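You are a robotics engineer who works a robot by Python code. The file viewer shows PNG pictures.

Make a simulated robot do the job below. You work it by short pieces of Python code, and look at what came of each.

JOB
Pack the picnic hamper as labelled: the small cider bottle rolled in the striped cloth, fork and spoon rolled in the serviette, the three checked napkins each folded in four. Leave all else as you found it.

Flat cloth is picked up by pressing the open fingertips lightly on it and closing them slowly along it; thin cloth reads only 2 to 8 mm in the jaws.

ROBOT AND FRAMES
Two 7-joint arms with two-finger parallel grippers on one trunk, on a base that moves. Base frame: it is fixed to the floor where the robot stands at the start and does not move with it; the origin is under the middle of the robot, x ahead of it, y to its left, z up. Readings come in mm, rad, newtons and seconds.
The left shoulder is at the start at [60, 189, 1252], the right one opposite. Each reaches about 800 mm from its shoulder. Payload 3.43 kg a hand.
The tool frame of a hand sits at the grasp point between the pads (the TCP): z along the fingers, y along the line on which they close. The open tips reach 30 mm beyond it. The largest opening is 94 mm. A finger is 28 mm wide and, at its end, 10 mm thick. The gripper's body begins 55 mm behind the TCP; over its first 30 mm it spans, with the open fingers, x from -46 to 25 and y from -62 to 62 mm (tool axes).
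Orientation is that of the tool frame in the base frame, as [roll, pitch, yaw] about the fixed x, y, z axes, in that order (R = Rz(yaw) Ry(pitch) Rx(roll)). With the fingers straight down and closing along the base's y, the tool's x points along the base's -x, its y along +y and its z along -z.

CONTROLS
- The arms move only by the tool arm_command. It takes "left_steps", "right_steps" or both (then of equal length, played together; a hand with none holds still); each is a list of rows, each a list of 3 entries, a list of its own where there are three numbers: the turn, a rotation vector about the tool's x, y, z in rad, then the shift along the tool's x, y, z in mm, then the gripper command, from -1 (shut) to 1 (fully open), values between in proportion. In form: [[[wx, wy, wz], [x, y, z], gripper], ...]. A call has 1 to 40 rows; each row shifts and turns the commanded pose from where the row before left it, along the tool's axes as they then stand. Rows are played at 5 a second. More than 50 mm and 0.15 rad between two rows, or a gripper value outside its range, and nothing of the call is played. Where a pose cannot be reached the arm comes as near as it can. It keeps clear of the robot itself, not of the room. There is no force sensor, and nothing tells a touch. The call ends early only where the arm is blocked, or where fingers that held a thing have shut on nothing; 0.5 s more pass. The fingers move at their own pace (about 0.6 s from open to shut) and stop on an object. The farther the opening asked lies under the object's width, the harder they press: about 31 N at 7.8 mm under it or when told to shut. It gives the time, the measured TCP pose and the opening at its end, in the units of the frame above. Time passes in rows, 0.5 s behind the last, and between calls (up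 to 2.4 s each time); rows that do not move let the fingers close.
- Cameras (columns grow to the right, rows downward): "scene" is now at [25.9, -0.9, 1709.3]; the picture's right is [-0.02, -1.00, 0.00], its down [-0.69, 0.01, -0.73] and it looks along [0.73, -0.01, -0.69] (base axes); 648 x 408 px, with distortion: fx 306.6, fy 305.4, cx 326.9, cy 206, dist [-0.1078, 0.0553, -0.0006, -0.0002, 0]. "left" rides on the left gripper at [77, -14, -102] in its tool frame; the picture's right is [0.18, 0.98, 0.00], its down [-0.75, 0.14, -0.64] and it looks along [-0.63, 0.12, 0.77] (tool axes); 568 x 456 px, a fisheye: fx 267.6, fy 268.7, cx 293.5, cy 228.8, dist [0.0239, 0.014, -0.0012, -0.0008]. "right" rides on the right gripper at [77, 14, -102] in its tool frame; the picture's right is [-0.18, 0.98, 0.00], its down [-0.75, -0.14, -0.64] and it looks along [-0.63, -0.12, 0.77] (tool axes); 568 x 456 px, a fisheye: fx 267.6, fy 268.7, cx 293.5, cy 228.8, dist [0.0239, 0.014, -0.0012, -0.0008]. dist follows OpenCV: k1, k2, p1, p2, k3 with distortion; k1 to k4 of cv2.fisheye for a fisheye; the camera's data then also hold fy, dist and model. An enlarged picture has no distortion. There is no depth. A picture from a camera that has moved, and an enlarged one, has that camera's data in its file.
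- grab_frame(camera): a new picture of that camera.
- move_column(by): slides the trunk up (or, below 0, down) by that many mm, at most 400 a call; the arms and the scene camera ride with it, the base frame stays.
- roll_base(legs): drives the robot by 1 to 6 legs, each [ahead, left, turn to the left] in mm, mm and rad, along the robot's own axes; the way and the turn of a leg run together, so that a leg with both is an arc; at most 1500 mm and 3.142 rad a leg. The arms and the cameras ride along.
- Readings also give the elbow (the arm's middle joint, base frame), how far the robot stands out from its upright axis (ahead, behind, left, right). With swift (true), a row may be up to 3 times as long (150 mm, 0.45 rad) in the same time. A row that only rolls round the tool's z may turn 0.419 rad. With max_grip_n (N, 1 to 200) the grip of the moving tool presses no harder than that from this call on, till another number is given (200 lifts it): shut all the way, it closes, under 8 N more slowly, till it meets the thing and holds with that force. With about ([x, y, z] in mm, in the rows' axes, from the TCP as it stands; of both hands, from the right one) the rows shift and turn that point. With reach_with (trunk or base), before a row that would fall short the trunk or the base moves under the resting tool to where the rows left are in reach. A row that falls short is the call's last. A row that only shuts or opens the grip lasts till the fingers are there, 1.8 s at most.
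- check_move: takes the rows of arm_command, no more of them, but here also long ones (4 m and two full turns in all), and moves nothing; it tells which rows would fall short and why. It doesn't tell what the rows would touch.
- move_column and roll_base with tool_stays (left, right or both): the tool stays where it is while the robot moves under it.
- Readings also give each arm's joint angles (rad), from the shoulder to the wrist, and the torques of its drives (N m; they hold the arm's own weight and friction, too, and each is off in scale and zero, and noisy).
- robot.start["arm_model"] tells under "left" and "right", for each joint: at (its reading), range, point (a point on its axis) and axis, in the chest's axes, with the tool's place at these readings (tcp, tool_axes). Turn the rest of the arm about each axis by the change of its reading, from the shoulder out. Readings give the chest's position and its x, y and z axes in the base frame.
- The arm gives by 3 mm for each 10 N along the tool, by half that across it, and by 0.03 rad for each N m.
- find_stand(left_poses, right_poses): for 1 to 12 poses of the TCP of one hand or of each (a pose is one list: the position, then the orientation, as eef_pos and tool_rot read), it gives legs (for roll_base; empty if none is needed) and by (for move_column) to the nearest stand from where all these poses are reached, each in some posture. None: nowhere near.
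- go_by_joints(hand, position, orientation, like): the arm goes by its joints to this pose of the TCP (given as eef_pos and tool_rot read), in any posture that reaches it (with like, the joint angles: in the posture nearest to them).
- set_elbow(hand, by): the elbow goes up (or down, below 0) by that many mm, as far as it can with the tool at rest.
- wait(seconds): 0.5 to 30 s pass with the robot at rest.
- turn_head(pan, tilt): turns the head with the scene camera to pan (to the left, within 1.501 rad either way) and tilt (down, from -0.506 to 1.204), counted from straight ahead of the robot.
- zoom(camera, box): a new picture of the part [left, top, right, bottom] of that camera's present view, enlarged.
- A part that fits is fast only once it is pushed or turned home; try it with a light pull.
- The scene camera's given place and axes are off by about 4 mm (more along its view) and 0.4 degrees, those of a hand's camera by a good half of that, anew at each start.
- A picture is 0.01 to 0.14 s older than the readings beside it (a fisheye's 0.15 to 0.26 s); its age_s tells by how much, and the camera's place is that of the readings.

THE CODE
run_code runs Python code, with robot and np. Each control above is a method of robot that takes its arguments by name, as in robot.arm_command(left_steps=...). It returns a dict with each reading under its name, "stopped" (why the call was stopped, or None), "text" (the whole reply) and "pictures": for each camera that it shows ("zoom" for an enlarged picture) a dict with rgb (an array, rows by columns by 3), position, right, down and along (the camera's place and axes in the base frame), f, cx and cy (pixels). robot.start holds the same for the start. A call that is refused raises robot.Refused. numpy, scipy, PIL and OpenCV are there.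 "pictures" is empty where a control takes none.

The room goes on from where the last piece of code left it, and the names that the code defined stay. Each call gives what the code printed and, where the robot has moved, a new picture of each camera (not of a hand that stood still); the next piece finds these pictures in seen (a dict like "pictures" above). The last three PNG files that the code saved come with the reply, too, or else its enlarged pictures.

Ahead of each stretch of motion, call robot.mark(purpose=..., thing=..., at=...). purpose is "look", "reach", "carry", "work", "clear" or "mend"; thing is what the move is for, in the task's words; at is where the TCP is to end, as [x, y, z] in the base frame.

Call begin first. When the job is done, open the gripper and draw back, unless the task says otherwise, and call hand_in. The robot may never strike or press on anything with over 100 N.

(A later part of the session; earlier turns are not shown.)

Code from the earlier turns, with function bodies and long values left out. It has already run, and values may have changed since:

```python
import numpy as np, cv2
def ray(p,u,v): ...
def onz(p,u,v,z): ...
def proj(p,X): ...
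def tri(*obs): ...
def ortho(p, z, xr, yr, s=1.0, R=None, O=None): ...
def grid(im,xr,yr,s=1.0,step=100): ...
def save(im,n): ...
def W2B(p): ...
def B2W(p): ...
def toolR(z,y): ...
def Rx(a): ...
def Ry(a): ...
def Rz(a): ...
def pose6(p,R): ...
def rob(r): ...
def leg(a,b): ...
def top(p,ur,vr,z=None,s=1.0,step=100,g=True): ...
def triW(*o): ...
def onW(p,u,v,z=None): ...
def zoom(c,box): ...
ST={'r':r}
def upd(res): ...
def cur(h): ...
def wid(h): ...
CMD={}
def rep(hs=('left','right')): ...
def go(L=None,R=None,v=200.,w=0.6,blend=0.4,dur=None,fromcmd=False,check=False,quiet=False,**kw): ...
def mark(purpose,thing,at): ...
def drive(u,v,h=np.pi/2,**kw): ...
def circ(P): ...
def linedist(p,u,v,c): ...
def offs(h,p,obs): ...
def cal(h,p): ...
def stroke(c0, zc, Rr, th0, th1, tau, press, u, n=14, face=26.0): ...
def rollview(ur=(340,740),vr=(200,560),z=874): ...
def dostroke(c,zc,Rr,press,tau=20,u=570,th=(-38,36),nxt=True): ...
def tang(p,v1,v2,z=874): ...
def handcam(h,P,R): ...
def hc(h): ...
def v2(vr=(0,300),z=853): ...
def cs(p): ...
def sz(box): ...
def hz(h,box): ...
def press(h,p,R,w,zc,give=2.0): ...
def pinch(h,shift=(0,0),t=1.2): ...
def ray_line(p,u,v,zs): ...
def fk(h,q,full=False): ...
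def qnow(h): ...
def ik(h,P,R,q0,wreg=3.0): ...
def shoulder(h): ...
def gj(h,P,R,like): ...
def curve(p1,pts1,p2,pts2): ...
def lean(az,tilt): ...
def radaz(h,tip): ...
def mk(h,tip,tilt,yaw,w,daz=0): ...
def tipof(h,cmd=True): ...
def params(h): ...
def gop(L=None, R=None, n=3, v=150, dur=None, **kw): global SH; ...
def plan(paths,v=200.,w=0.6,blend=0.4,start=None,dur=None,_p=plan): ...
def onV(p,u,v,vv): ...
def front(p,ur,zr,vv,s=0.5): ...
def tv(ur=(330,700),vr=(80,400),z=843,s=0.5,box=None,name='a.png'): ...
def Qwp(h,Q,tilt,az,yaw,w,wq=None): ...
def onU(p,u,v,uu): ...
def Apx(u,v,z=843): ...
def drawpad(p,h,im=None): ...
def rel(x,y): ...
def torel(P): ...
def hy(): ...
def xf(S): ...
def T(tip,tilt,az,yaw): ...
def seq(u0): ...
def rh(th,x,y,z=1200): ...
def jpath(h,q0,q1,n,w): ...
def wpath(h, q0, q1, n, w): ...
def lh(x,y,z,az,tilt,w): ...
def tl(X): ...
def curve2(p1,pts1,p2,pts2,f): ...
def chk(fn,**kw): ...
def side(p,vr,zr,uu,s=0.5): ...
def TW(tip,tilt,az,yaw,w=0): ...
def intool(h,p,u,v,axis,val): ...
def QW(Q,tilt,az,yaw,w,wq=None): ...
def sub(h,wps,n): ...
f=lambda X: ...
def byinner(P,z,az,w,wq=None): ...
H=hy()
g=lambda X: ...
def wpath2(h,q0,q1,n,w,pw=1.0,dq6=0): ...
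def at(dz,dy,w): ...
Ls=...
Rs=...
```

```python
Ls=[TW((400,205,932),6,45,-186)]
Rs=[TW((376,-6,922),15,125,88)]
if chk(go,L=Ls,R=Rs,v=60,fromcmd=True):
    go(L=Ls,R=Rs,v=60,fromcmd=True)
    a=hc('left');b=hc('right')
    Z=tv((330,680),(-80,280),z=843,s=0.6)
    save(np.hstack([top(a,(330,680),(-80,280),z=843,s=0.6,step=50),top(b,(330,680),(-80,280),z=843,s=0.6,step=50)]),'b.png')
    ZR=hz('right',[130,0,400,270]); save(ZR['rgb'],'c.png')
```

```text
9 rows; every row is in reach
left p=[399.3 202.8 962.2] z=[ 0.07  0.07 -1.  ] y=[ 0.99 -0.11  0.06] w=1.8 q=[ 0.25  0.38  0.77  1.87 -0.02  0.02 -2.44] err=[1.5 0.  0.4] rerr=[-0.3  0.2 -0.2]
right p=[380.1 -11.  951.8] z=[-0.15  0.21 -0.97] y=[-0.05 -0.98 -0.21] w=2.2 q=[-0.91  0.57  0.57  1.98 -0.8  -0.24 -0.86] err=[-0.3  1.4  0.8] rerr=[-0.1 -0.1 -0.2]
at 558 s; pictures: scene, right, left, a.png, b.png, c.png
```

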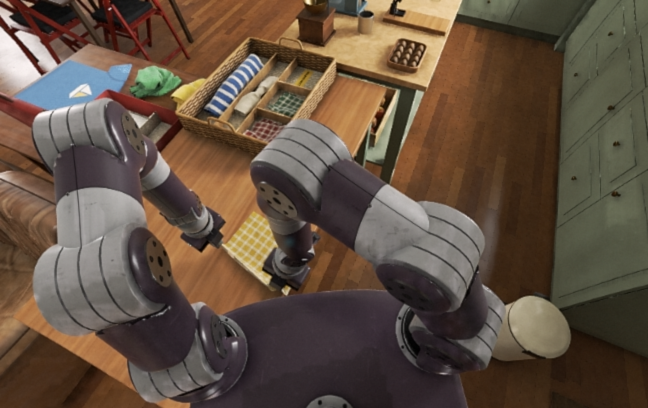

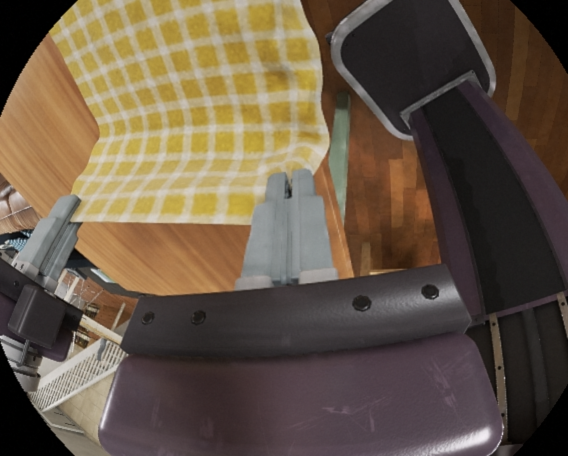

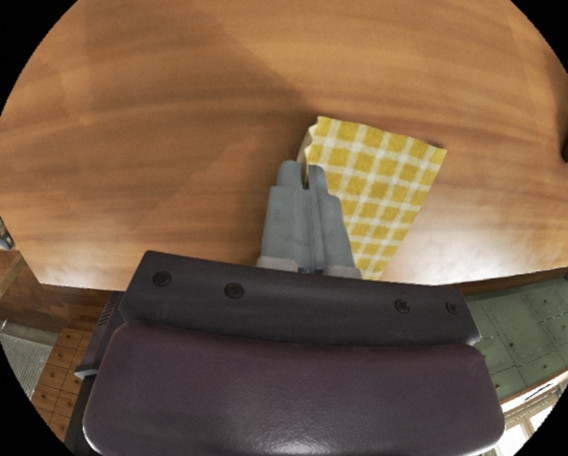

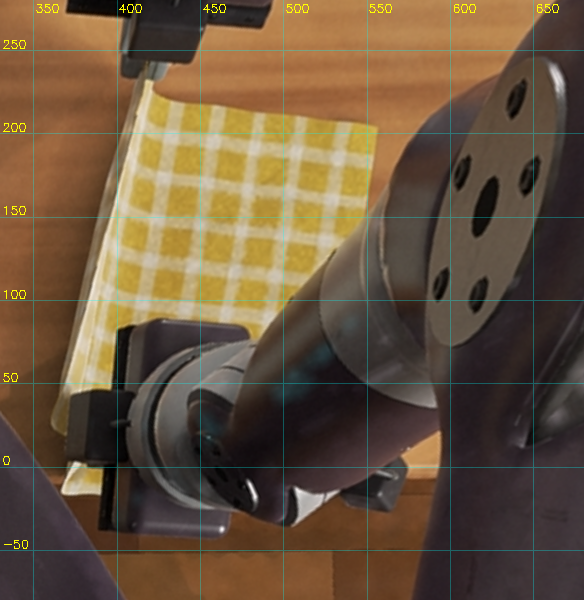

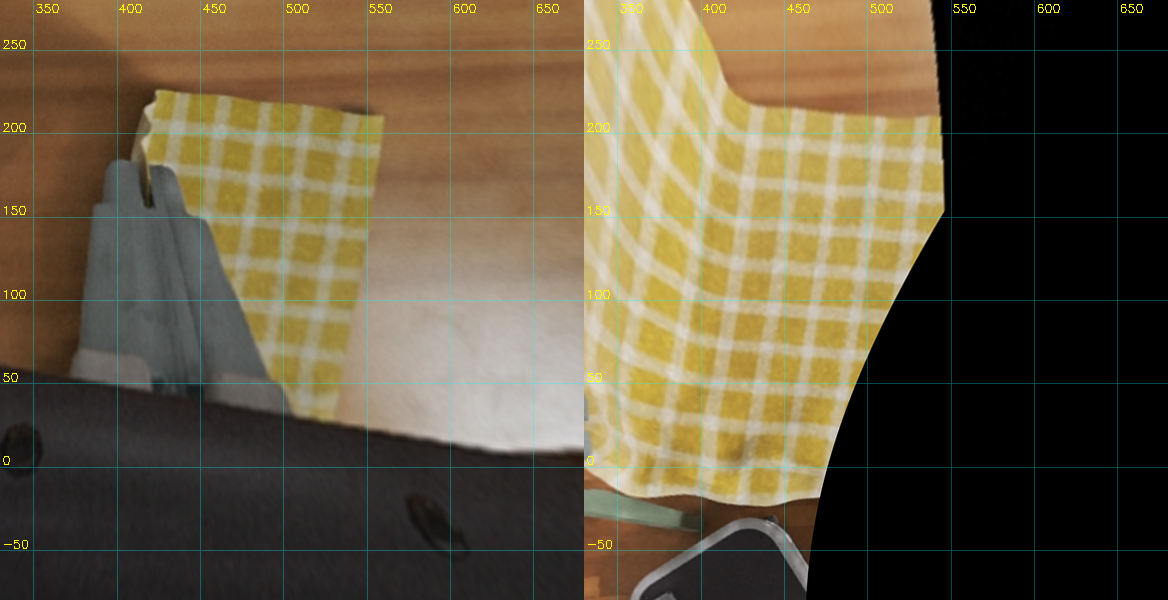

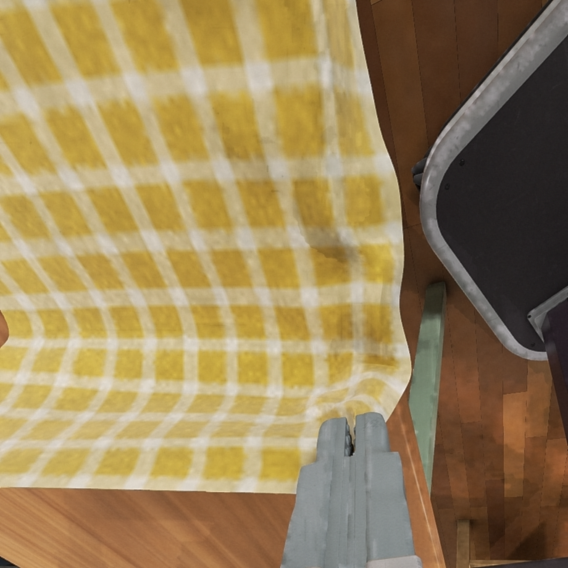

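```python
Ls=[TW((425,205,940),6,42,-187),TW((480,199,922),6,37,-188),TW((520,193,880),6,32,-189),TW((535,191,856),6,30,-190)]
Rs=[TW((388,-3,925),14,120,88),TW((433,-6,912),12,105,86),TW((468,-11,876),9,90,82),TW((483,-14,855),7,80,78)]
if chk(go,L=Ls,R=Rs,v=[80,80,70,45],fromcmd=True):
    mark('work','yellow napkin',Rs[-1][0])
    go(L=Ls,R=Rs,v=[80,80,70,45],fromcmd=True)
    a=hc('left');b=hc('right')
    Z=tv((340,610),(-80,280),z=845,s=0.6)
    save(np.hstack([top(a,(340,610),(-80,280),z=845,s=0.6,step=50),top(b,(340,610),(-80,280),z=845,s=0.6,step=50)]),'b.png')
    ZR=hz('right',[130,50,390,310]); save(ZR['rgb'],'c.png')
```

```text
15 rows; every row is in reach
left p=[533.2 189.3 885.6] z=[ 0.09  0.05 -0.99] y=[ 0.98 -0.18  0.08] w=1.8 q=[-0.01  0.82  0.65  1.42  0.01  0.15 -2.27] err=[ 0.9 -0.1 -0.2] rerr=[-0.1 -0.2 -0. ]
right p=[482.  -16.8 884.8] z=[ 0.02  0.12 -0.99] y=[-0.21 -0.97 -0.12] w=2.0 q=[-0.7   0.61  0.9   1.53 -0.57 -0.03 -1.12] err=[-0.3  0.8  0. ] rerr=[ 0.1 -0.1 -0.3]
at 562 s; pictures: scene, right, left, a.png, b.png, c.png
```

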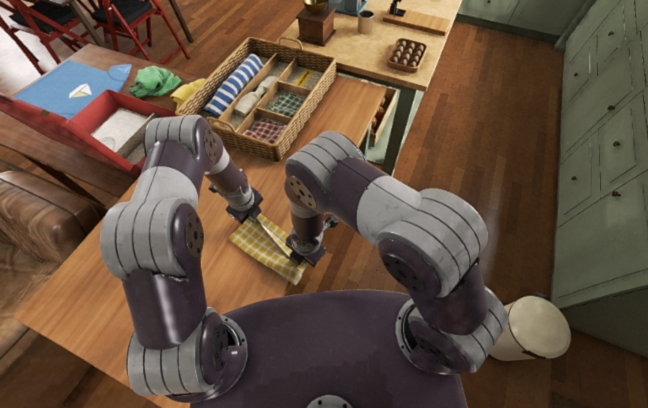

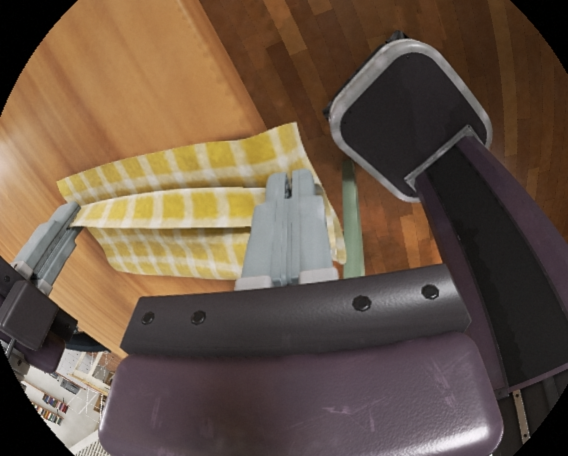

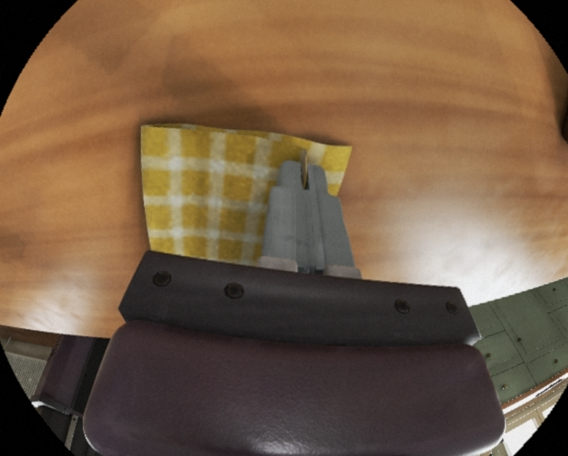

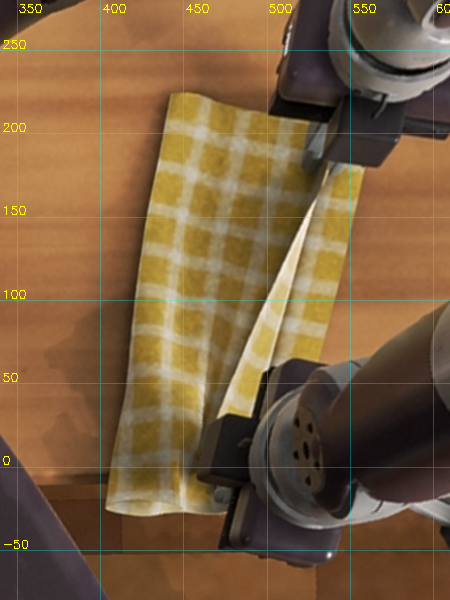

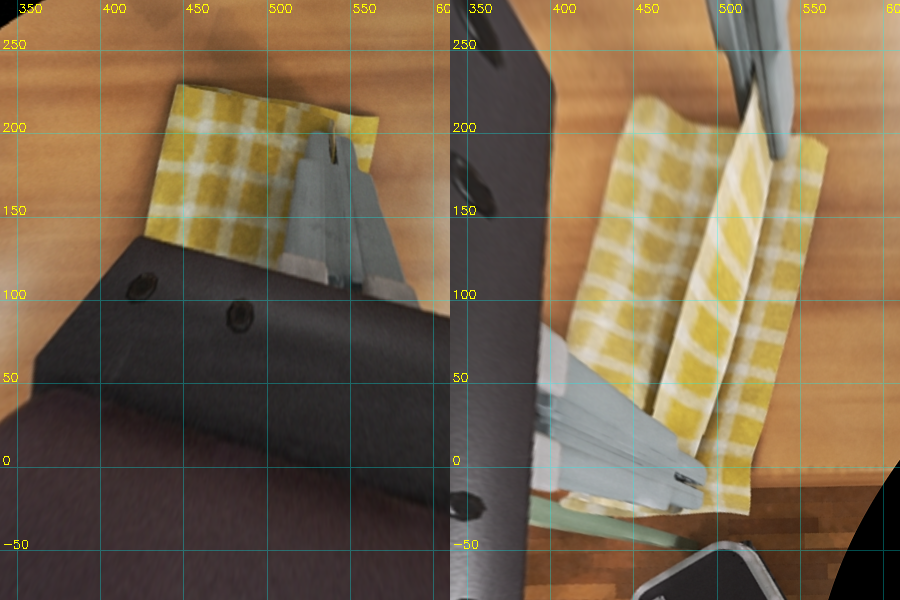

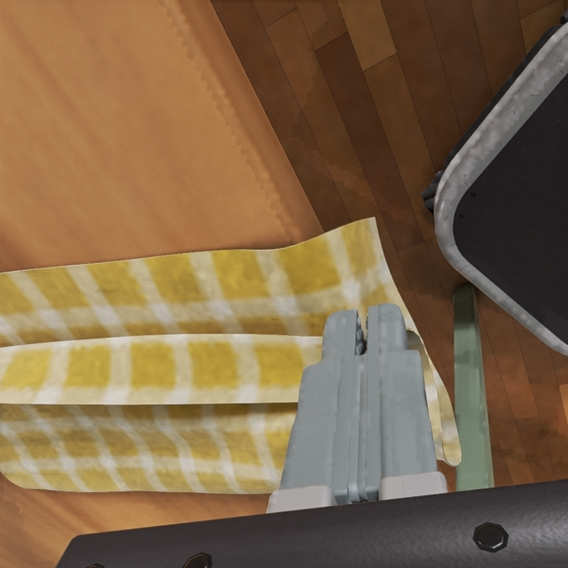

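```python
s=np.array([0.985,-0.17,0])
tL=np.array([533,191,853.]); tR=np.array([477,-13,853.])
Ls=[TW(tL,6,30,-190,0),TW(tL+9*s,6,30,-190,20),TW(tL+22*s+[0,0,1],6,30,-190,24),TW(tL+27*s+[0,0,12],6,30,-190,26),TW(tL+30*s+[0,0,55],6,30,-190,30)]
Rs=[TW(tR,6,80,74,0),TW(tR+4*s+[0,-3,1],6,80,70,26),TW(tR+26*s+[0,-4,3],6,80,62,30),TW(tR+40*s+[0,-8,14],6,75,52,34),TW(tR+44*s+[0,-14,55],8,70,35,40)]
d=[0.4,0.8,0.6,0.4,0.6]
if chk(go,L=Ls,R=Rs,dur=d,fromcmd=True):
    mark('clear','yellow napkin',Rs[-1][0])
    go(L=Ls,R=Rs,dur=d,blend=0.2,fromcmd=True)
    a=hc('left');b=hc('right')
    Z=tv((340,610),(-80,280),z=845,s=0.6)
    save(np.hstack([top(a,(340,610),(-80,280),z=845,s=0.6,step=50),top(b,(340,610),(-80,280),z=845,s=0.6,step=50)]),'b.png')
    ZS=sz([220,195,330,295]); save(ZS['rgb'],'c.png')
```

```text
16 rows; every row is in reach
left p=[561.2 184.2 938.5] z=[ 0.09  0.05 -0.99] y=[ 0.98 -0.18  0.08] w=30.1 q=[-0.05  0.72  0.58  1.44 -0.01  0.3  -2.21] err=[ 1.4 -0.1  0.7] rerr=[-0.1 -0.  -0.4]
right p=[518.6 -38.2 938.5] z=[ 0.05  0.13 -0.99] y=[-0.82 -0.57 -0.11] w=39.8 q=[-0.58  0.54  0.68  1.82 -0.31 -0.05 -0.76] err=[-0.3  0.2  0.8] rerr=[ 0. -0.  0.]
at 565 s; pictures: scene, right, left, a.png, b.png, c.png
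```

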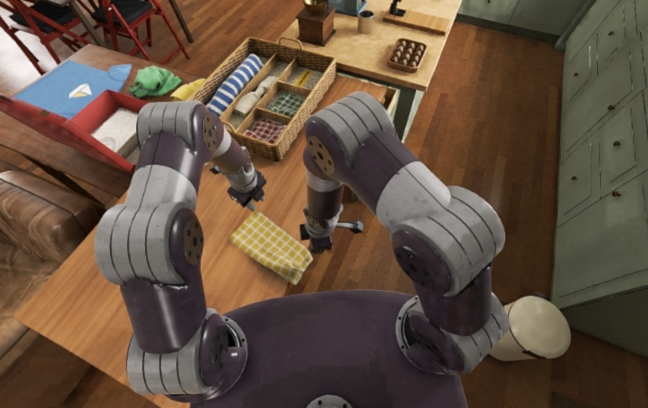

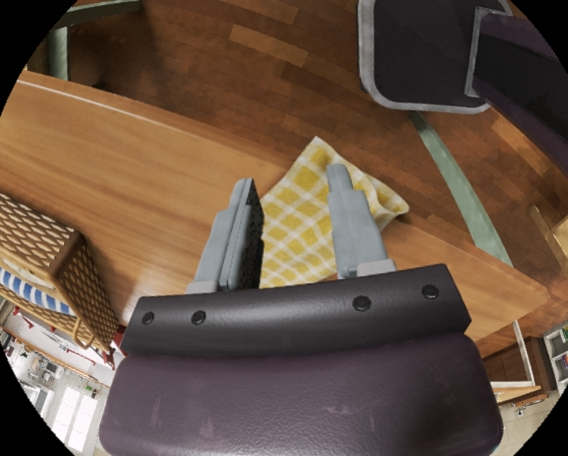

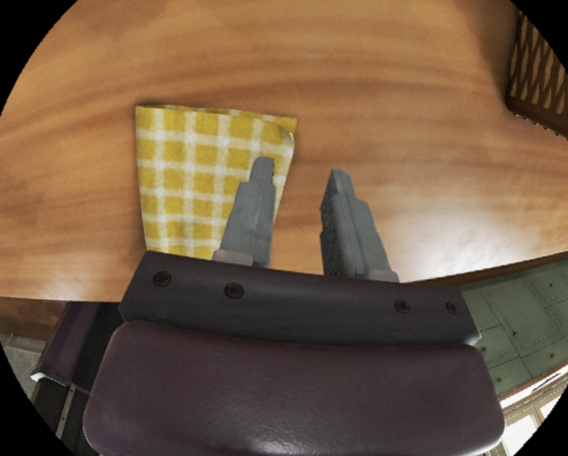

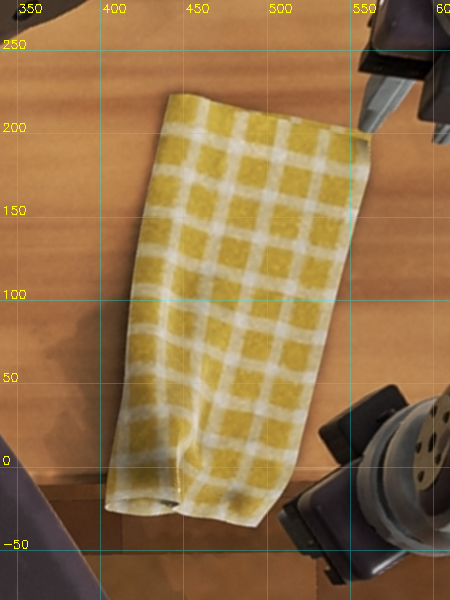

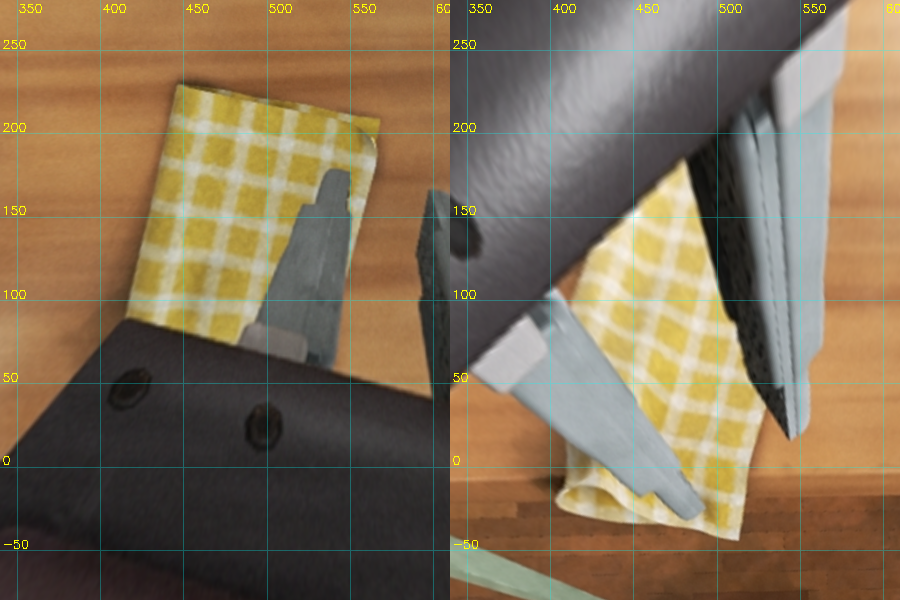

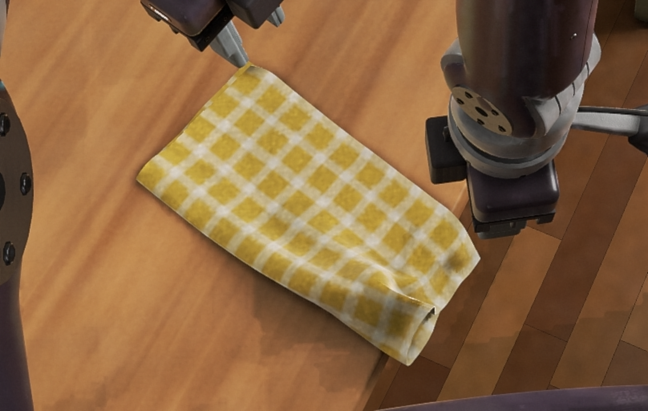

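```python
AZ=81
Rs=[TW((500,-66,900),25,72,-30,52),QW((462,-84,835),50,79,-80,66),QW((453,-68,803),68,AZ,AZ-180,70)]
WR=sub('right',Rs,2)
WL=sub('left',[TW(np.r_[rel(-215,450),1085],16,H+92,-165,54)],6)
if chk(go,L=WL,R=WR,v=150,w=0.8,fromcmd=True):
    mark('reach','yellow napkin',WR[-1][0])
    go(L=WL,R=WR,v=150,w=0.8,fromcmd=True)
    ZR=hz('right',[190,60,410,280]); save(ZR['rgb'],'a.png')
    a=hc('left'); ZS=sz([270,235,335,295]); save(ZS['rgb'],'b.png')
```

```text
19 rows; right hand would fall short: row 13, 14, 15, 16, 17, 18, 19 (row 13: the arm would meet the robot's body; short by 12.0 mm and 0.157 rad; another posture of the arm reaches the last pose; with reach_with the robot looks for a place from which the rows are in reach)
at 565 s; pictures: scene
```

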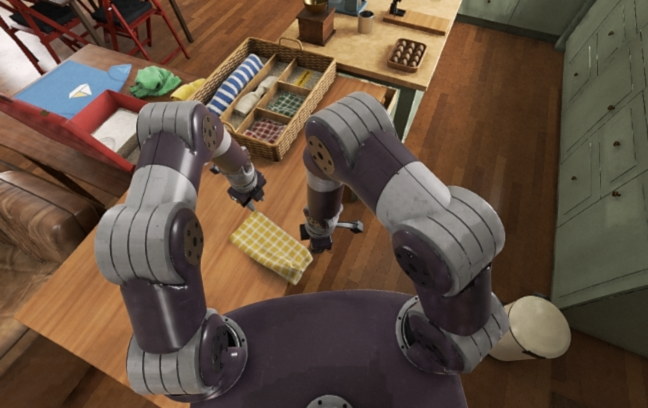

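```python
u,v,h=rob(ST['r'])
mark('reach','yellow napkin',[453,-83,848])
res=drive(u-75*np.cos(h),v-75*np.sin(h),h)
for h in ('left','right'): CMD[h]=cur(h)
H=hy(); SH={h:shoulder(h) for h in ('left','right')}; rep()
Rs=[TW((455,-82,895),25,76,-30,52),QW((452,-86,833),50,79,-80,66),QW((453,-68,803),68,AZ,AZ-180,70)]
WR=sub('right',Rs,2)
WL=sub('left',[TW(np.r_[rel(-215,470),1085],16,H+92,-165,54)],6)
if chk(go,L=WL,R=WR,v=150,w=0.8,fromcmd=True):
    go(L=WL,R=WR,v=150,w=0.8,fromcmd=True)
    ZR=hz('right',[190,60,410,280]); save(ZR['rgb'],'a.png')
    a=hc('left'); ZS=sz([270,215,335,275]); save(ZS['rgb'],'b.png')
```

```text
robot [ 165.611 -244.455    0.53 ]
left p=[494.1 145.2 939. ] z=[ 0.09  0.05 -0.99] y=[ 0.98 -0.18  0.08] w=30.1 q=[-0.05  0.72  0.58  1.44 -0.01  0.29 -2.21] err=[0. 0. 0.] rerr=[0. 0. 0.]
right p=[451.9 -77.1 939.7] z=[ 0.05  0.13 -0.99] y=[-0.82 -0.57 -0.12] w=39.8 q=[-0.58  0.54  0.69  1.82 -0.31 -0.05 -0.76] err=[0. 0. 0.] rerr=[0. 0. 0.]
19 rows; every row is in reach
Traceback (most recent call last):
  File "code219", line 11, in <module>
    go(L=WL,R=WR,v=150,w=0.8,fromcmd=True)
    ~~^^^^^^^^^^^^^^^^^^^^^^^^^^^^^^^^^^^^
  File "code11", line 58, in go
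    res=upd(robot.arm_command(**{h+'_steps':rows[h][i:i+40] for h in rows},**kw))
            ~~~~~~~~~~~~~~~~~^^^^^^^^^^^^^^^^^^^^^^^^^^^^^^^^^^^^^^^^^^^^^^^^^^^
Refused: row 3 steps farther than a row can; nothing moved
at 567 s; pictures: scene, right, left
```

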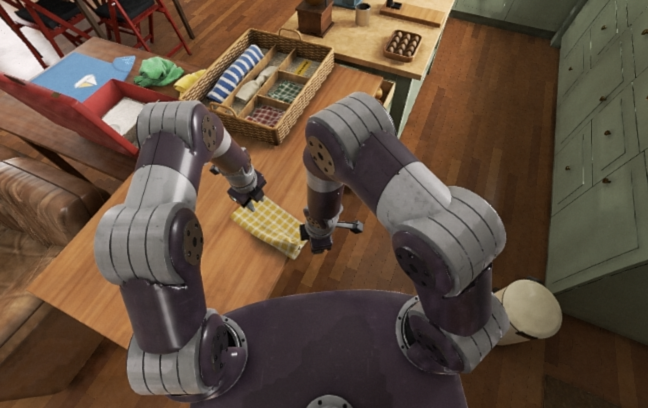

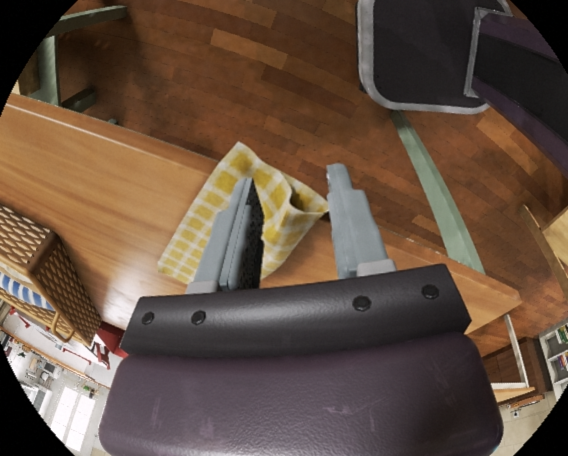

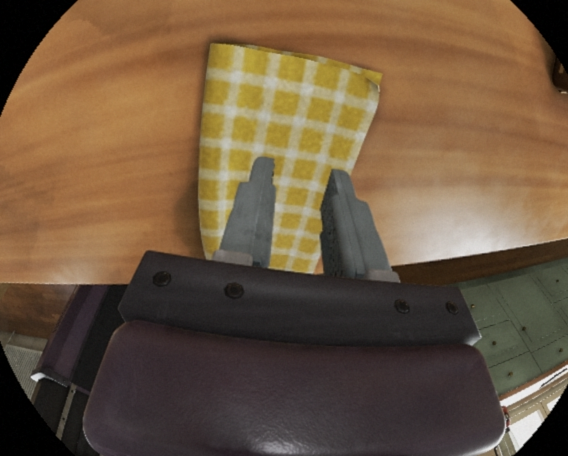

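```python
if chk(go,L=WL,R=WR,v=150,fromcmd=True):
    go(L=WL,R=WR,v=150,fromcmd=True)
    ZR=hz('right',[190,60,410,280]); save(ZR['rgb'],'a.png')
    a=hc('left'); ZS=sz([270,215,335,275]); save(ZS['rgb'],'b.png')
```

```text
24 rows; every row is in reach
left p=[ 457.6  175.3 1112.4] z=[ 0.23  0.15 -0.96] y=[0.94 0.24 0.26] w=55.0 q=[ 0.06  0.18  0.53  1.79  0.02  0.36 -1.92] err=[ 2.1  1.1 -1.4] rerr=[ 0.1 -0.1 -0.2]
right p=[452.4 -82.3 845.3] z=[ 0.14  0.92 -0.38] y=[0.06 0.37 0.93] w=69.7 q=[-0.22  1.32  0.86  1.51 -0.61 -1.62  1.25] err=[ 1.7  0.2 -1.4] rerr=[-0.   0.3  0.1]
at 572 s; pictures: scene, right, left, a.png, b.png
```

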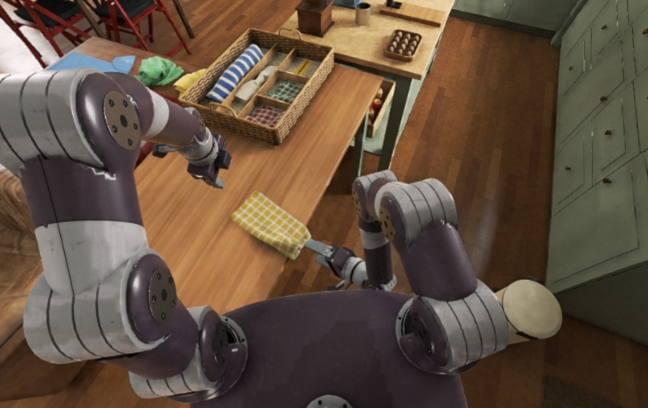

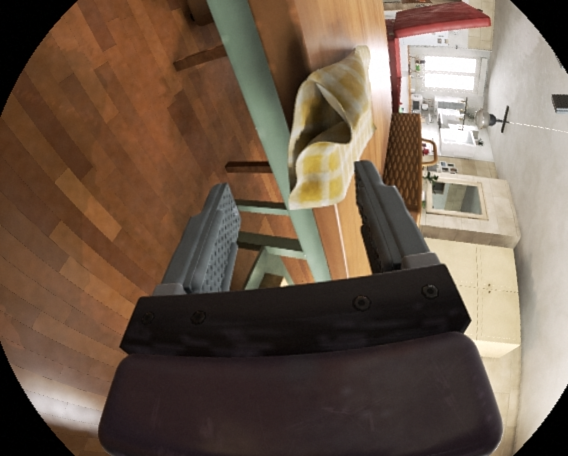

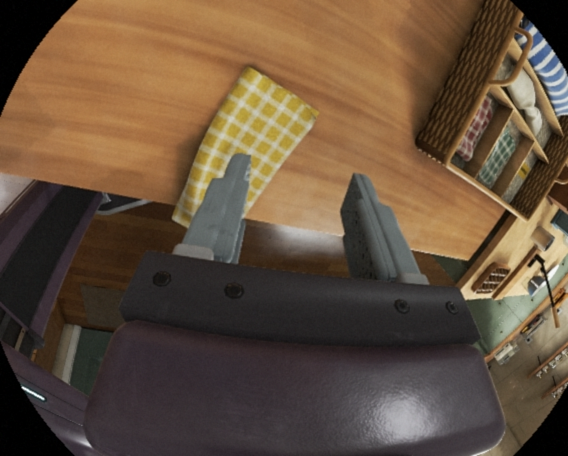

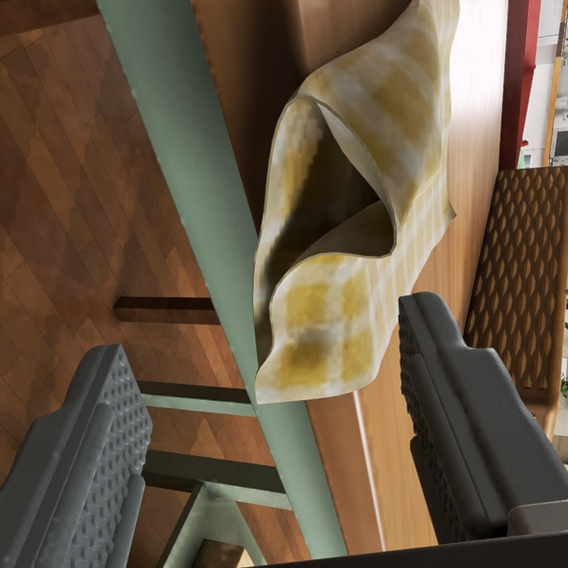

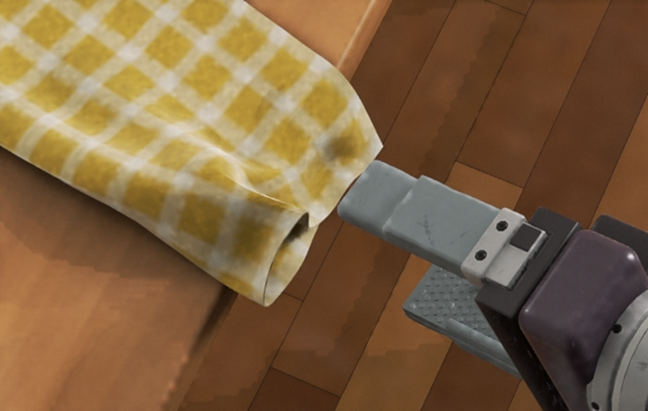

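```python
print('top'); curve2(ZR,[(305,97),(350,140),(385,200),(393,252),(345,254),(300,262),(272,300),(272,345),(257,400)],ZS,[(268,296),(266,268),(278,240),(300,210),(309,204),(309,220),(325,208),(345,183),(365,160),(383,139)],f)
for v in (-22,-28): print('bottom',v,[onV(ZR,x,y,v).round(0) for x,y in ((285,110),(268,180),(256,260),(255,320),(258,360),(257,402))])
print('edge',[onV(ZR,x,y,-4).round(0) for x,y in ((290,20),(356,400),(200,20),(320,440))])
```

```text
top
(305, 97) [-69. 317. 848.] [405. -25. 848.] [1.4, 1.4]
(350, 140) [-67. 329. 855.] [415. -20. 855.] [0.0, 0.0]
(385, 200) [-59. 341. 863.] [430. -22. 863.] [0.0, 0.0]
(393, 252) [-50. 350. 864.] [443. -24. 864.] [0.0, 0.0]
(345, 254) [-52. 355. 850.] [446. -20. 850.] [0.1, 0.1]
(300, 262) [-53. 362. 834.] [451. -16. 834.] [0.0, 0.0]
(272, 300) [-43. 365. 825.] [459. -23. 825.] [0.0, 0.0]
(272, 345) [-33. 378. 822.] [476. -25. 822.] [0.0, 0.0]
(257, 400) [-18. 399. 810.] [501. -27. 810.] [0.1, 0.1]
bottom -22 [array([406., -22., 841.]), array([422., -22., 833.]), array([446., -22., 823.]), array([468., -22., 816.]), array([486., -22., 813.]), array([507., -22., 806.])]
bottom -28 [array([404., -28., 844.]), array([419., -28., 836.]), array([442., -28., 826.]), array([463., -28., 820.]), array([480., -28., 816.]), array([501., -28., 810.])]
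edge [array([394.,  -4., 840.]), array([521.,  -4., 839.]), array([390.,  -4., 816.]), array([549.,  -4., 819.])]
at 572 s; pictures: none, as the robot has not moved
```

```python
def Qy(v,z,w,wq=None): return QW((464+(v+10)*0.158,v,z),68,AZ,AZ-180,w,wq)
wp=[Qy(-35,798,70),Qy(6,797,70),Qy(6,808,70),Qy(5,814,70),Qy(-9,815,70),Qy(-12,826,62),Qy(-12,837,48)]
vv=[70,60,40,25,30,30,30]
if chk(go,R=wp,v=vv,blend=0.2,fromcmd=True):
    mark('reach','yellow napkin',wp[-1][0])
    go(R=wp,v=vv,blend=0.2,fromcmd=True)
    ZR=hz('right',[195,120,315,270]); save((np.clip(ZR['rgb']*1.3,0,255)).astype(np.uint8),'a.png')
    ZS=sz([270,215,335,275]); save(ZS['rgb'],'b.png')
```

```text
15 rows; every row is in reach
right p=[462.2 -29.3 869.7] z=[ 0.14  0.91 -0.38] y=[0.06 0.37 0.93] w=47.7 q=[-0.38  1.2   0.8   1.55 -0.47 -1.55  1.38] err=[ 1.5  1.3 -0.8] rerr=[-0.1  0.3 -0. ]
at 575 s; pictures: scene, right, a.png, b.png
```

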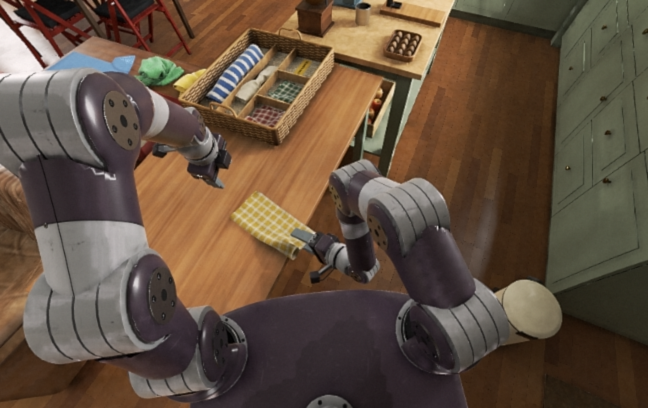

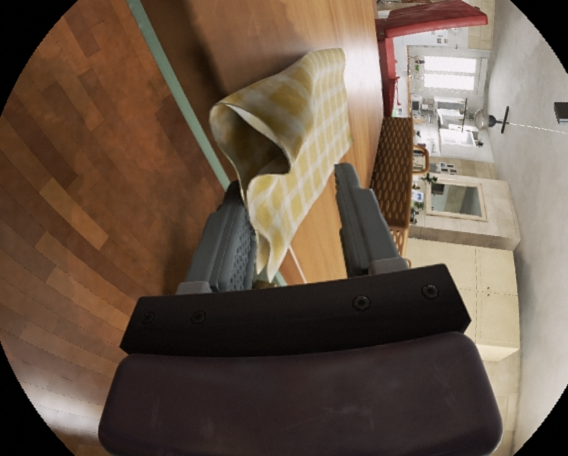

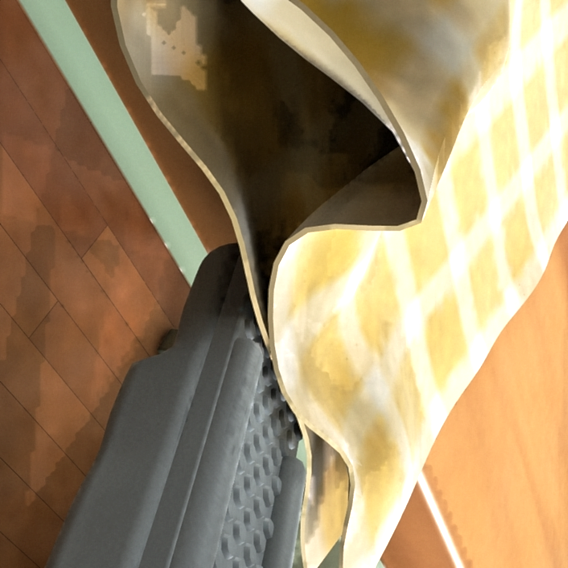

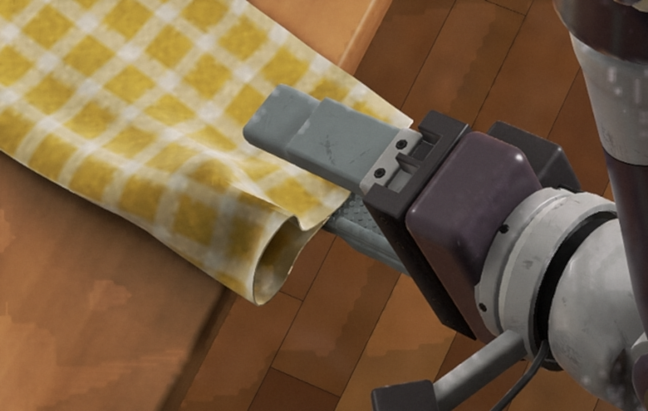

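```python
wp=[Qy(-11,837,0,3)]*2
go(R=wp,dur=[1.4,0.4],blend=0.2,fromcmd=True,max_grip_n=200)
ZR=hz('right',[205,100,365,260]); save(ZR['rgb'],'a.png')
SH={h:shoulder(h) for h in ('left','right')}; print(params('right').round(0))
e=rel(235,470)
LIFT=[(472,12,905,64,-102,0,5),(520,15,1020,52,-114,0,0),(590,-70,1135,34,-132,0,0),(e[0],e[1],1195,14,H-90,0,0)]
print(e); chk(gop,R=LIFT,v=140)
```

```text
right p=[461.8 -35.2 851.9] z=[ 0.14  0.92 -0.36] y=[0.06 0.35 0.93] w=2.2 q=[-0.35  1.29  0.8   1.47 -0.5  -1.57  1.37] err=[2.3 2.7 2.3] rerr=[1.1 0.1 0.1]
[464. -10. 838.  68. -99.   0.  14.]
(np.float64(689.9670647433189), np.float64(-209.47678987459872))
22 rows; every row is in reach
at 578 s; pictures: scene, right, a.png
```

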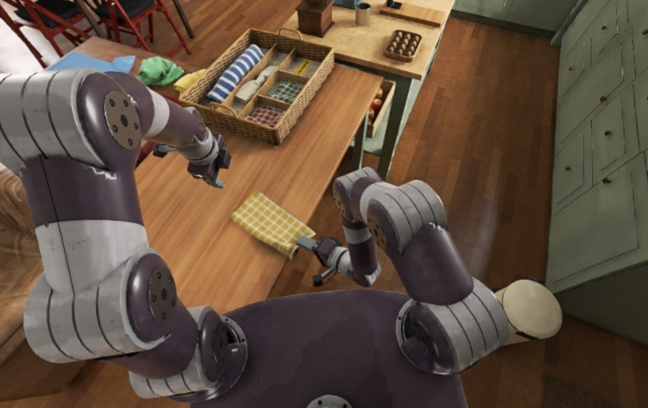

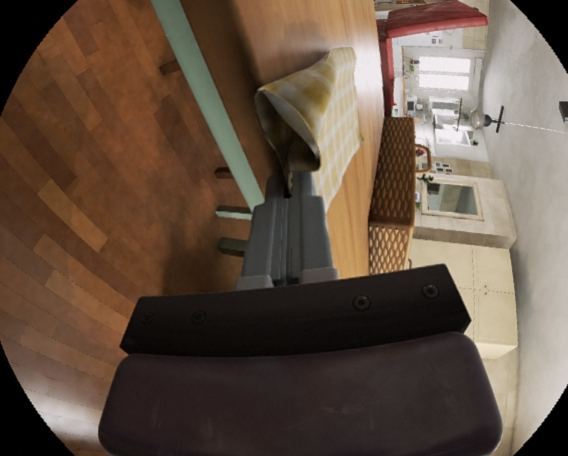

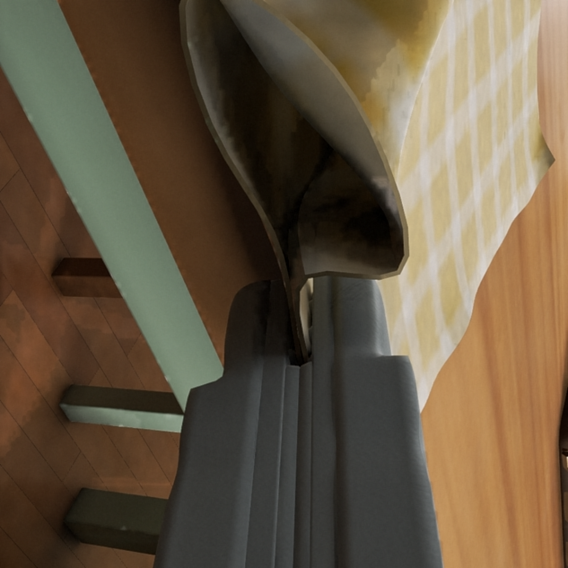

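```python
LIFT=[(472,12,905,64,-102,0,5),(520,20,1020,52,-114,0,0),(575,5,1130,32,-130,0,0)]
if chk(gop,R=LIFT,v=140):
    mark('carry','yellow napkin',[570,-5,1155])
    gop(R=LIFT,v=140)
    ZR=hz('right',[170,20,370,220]); save(ZR['rgb'],'a.png')
    ZS=sz([280,130,380,240]); save(ZS['rgb'],'b.png')
```

```text
14 rows; every row is in reach
right p=[ 568.    -7.1 1154.5] z=[ 0.3   0.43 -0.85] y=[0.55 0.65 0.53] w=2.2 q=[-0.43  0.3   0.19  2.02  0.02  0.08  1.63] err=[ 2.2  0.9 -0.9] rerr=[-0.2  0.1  0.2]
at 582 s; pictures: scene, right, a.png, b.png
```

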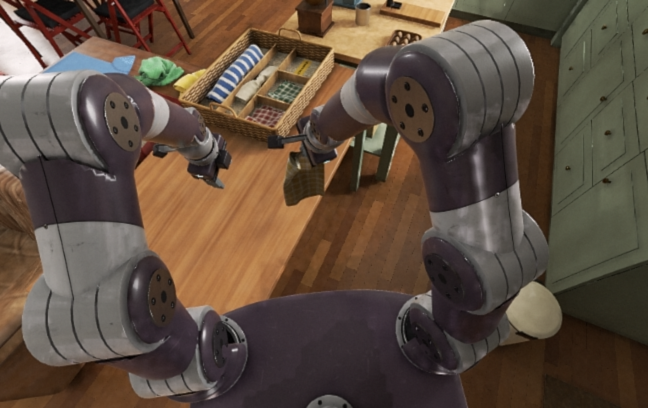

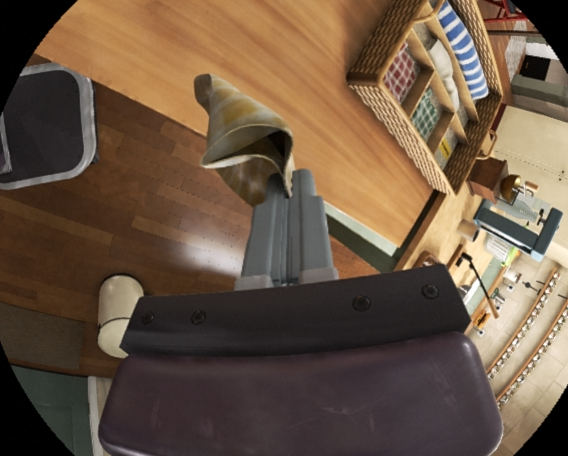

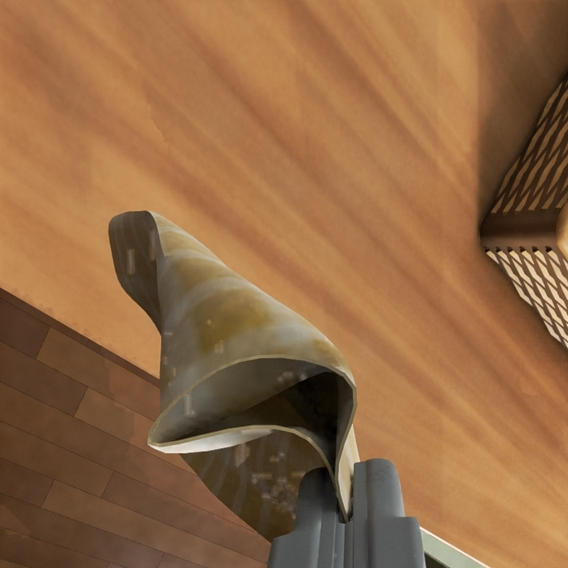

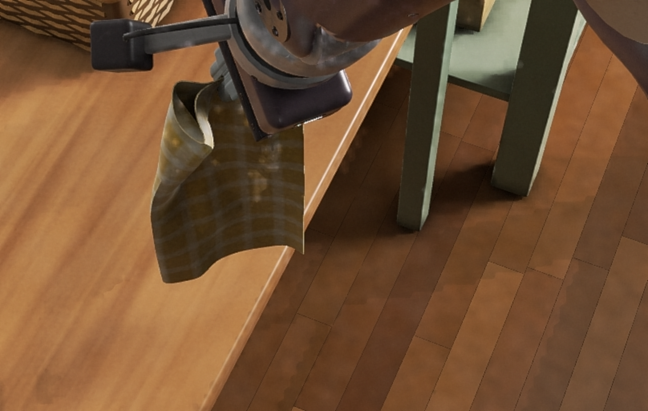

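```python
LIFT=[(e[0],e[1],1192,8,H-90,0,0)]
if chk(gop,R=LIFT,v=150):
    mark('carry','yellow napkin',[1185,330,1222])
    gop(R=LIFT,v=150)
    res=drive(948,-138)
    for h in ('left','right'): CMD[h]=cur(h)
    rep(); print(res.get('stopped'))
    ZR=hz('right',[150,10,400,260]); save(ZR['rgb'],'a.png')
    ZS=sz([330,115,470,230]); save(ZS['rgb'],'b.png')
```

```text
11 rows; every row is in reach
right p=[ 688.6 -210.4 1220. ] z=[ 0.13  0.05 -0.99] y=[0.86 0.5  0.13] w=2.2 q=[ 0.12  0.32  0.03  1.78 -0.    0.87  1.46] err=[ 2.5  0.7 -1.7] rerr=[-0.2  0.1 -0.2]
robot [ 942.783 -133.963    1.589]
left p=[ 727.9  331.  1113.1] z=[-0.01  0.28 -0.96] y=[0.26 0.93 0.26] w=55.0 q=[ 0.06  0.17  0.55  1.77  0.02  0.37 -1.92] err=[0. 0. 0.] rerr=[0. 0. 0.]
right p=[1176.5  342.  1220. ] z=[ 0.02  0.13 -0.99] y=[-0.01  0.99  0.13] w=2.2 q=[ 0.12  0.32  0.03  1.78 -0.    0.87  1.46] err=[0. 0. 0.] rerr=[0. 0. 0.]
None
at 591 s; pictures: scene, right, left, a.png, b.png
```

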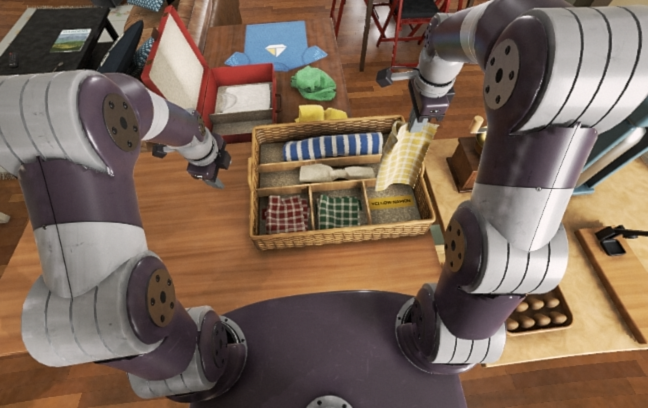

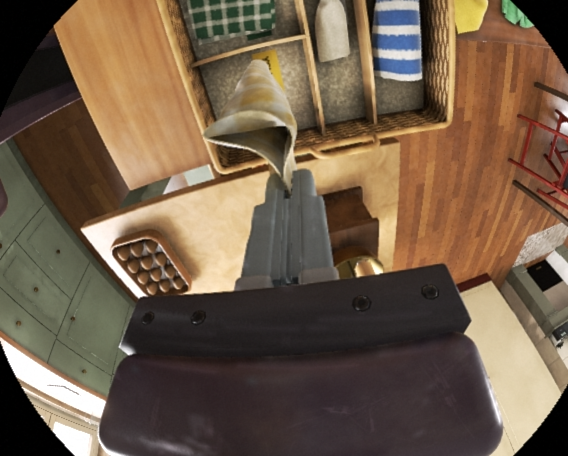

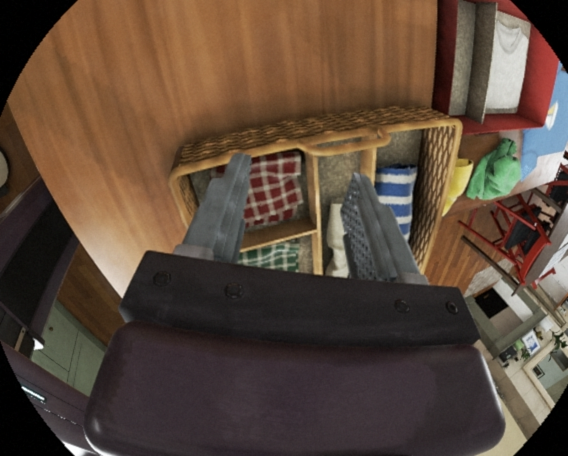

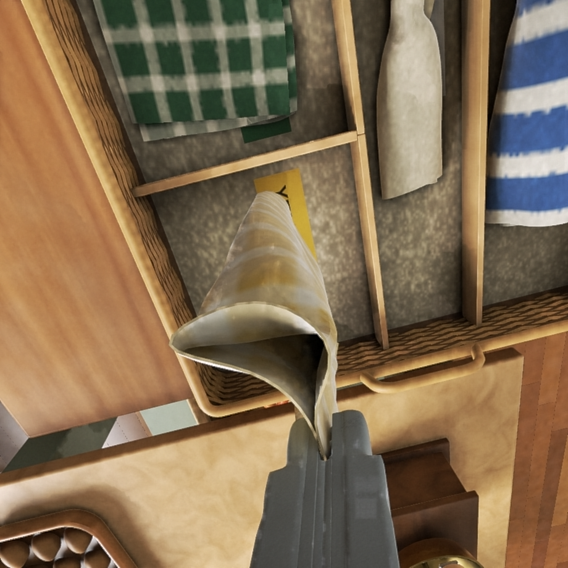

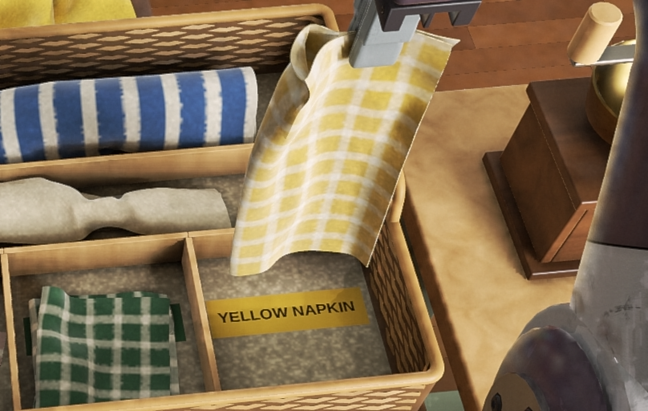

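```python
b=hc('right'); tip=tipof('right',False); print(tip.round(0))
X,e=triW((ZR,268,192),(ZS,232,272)); print('crease end',X.round(0),e)
for z in (950,960): print(z,[onW(ZS,x,y,z).round(0) for x,y in ((232,272),(260,273),(310,251),(368,266))])
print('partitions',[onW(ZR,x,y,888).round(0) for x,y in ((137,192),(358,137),(385,345))],[onW(ZS,x,y,888).round(0) for x,y in ((192,236),(380,222))])
print('rim',[onW(ZR,x,y,932).round(0) for x,y in ((215,410),(345,375),(135,230))],[onW(ZS,x,y,932).round(0) for x,y in ((430,372),(390,225),(215,392))])
print('floor',[onW(ZS,x,y,849).round(0) for x,y in ((392,375),(365,290),(200,262))],[onW(ZR,x,y,849).round(0) for x,y in ((200,365),(345,338),(165,215))])
ZS2=sz([365,110,450,200]); save(front(ZS2,(1080,1290),(920,1220),340),'c.png')
```

```text
[1177.  346. 1190.]
crease end [1123.  344.  935.] [3.7, 3.7]
950 [array([1123.,  333.,  950.]), array([1145.,  331.,  950.]), array([1191.,  348.,  950.]), array([1236.,  330.,  950.])]
960 [array([1120.,  327.,  960.]), array([1143.,  324.,  960.]), array([1187.,  342.,  960.]), array([1232.,  324.,  960.])]
partitions [array([1104.,  246.,  888.]), array([1101.,  421.,  888.]), array([1264.,  427.,  888.])] [array([1108.,  414.,  888.]), array([1282.,  414.,  888.])]
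rim [array([1272.,  252.,  932.]), array([1266.,  378.,  932.]), array([1124.,  245.,  932.])] [array([1269.,  237.,  932.]), array([1271.,  381.,  932.]), array([1095.,  234.,  932.])]
floor [array([1271.,  277.,  849.]), array([1267.,  366.,  849.]), array([1119.,  410.,  849.])] [array([1257.,  235.,  849.]), array([1262.,  392.,  849.]), array([1124.,  254.,  849.])]
at 591 s; pictures: c.png
```

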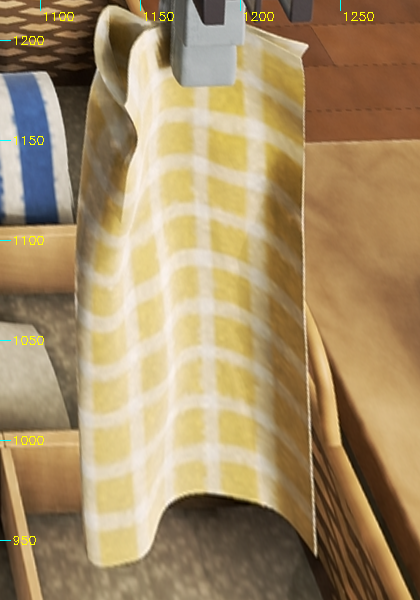

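```python
uc=1183
W1=[(uc,400,1135,11,-88,0,0),(uc,410,1091,13,-88,0,0),(uc+1,364,1079,13,-88,0,0),(uc+2,317,1056,13,-88,0,0),(uc+3,281,1023,12,-88,0,0),(uc+4,267,990,10,-88,0,0),(uc+4,269,957,8,-88,0,0)]
vv=[110,60,90,90,80,70,70]
if chk(gop,R=W1,v=vv):
    mark('work','yellow napkin',[uc+4,265,987])
    gop(R=W1,v=vv)
    b=hc('right'); ZR=hz('right',[190,30,450,290]); save(ZR['rgb'],'a.png')
    ZS=sz([350,170,440,250]); save(ZS['rgb'],'c.png')
    save(np.hstack([top(b,(1070,1310),(210,450),z=852,s=0.5,step=50),top(ZS,(1070,1310),(210,450),z=852,s=0.5,step=50)]),'b.png')
```

```text
23 rows; every row is in reach
right p=[1186.4  263.7  987.1] z=[ 0.02  0.14 -0.99] y=[-0.04  0.99  0.14] w=2.2 q=[ 0.17  0.52  0.45  2.01 -0.08  0.02  1.46] err=[ 0.  -1.1  0.4] rerr=[ 0.  -0.2  0.1]
at 596 s; pictures: scene, right, a.png, c.png, b.png
```

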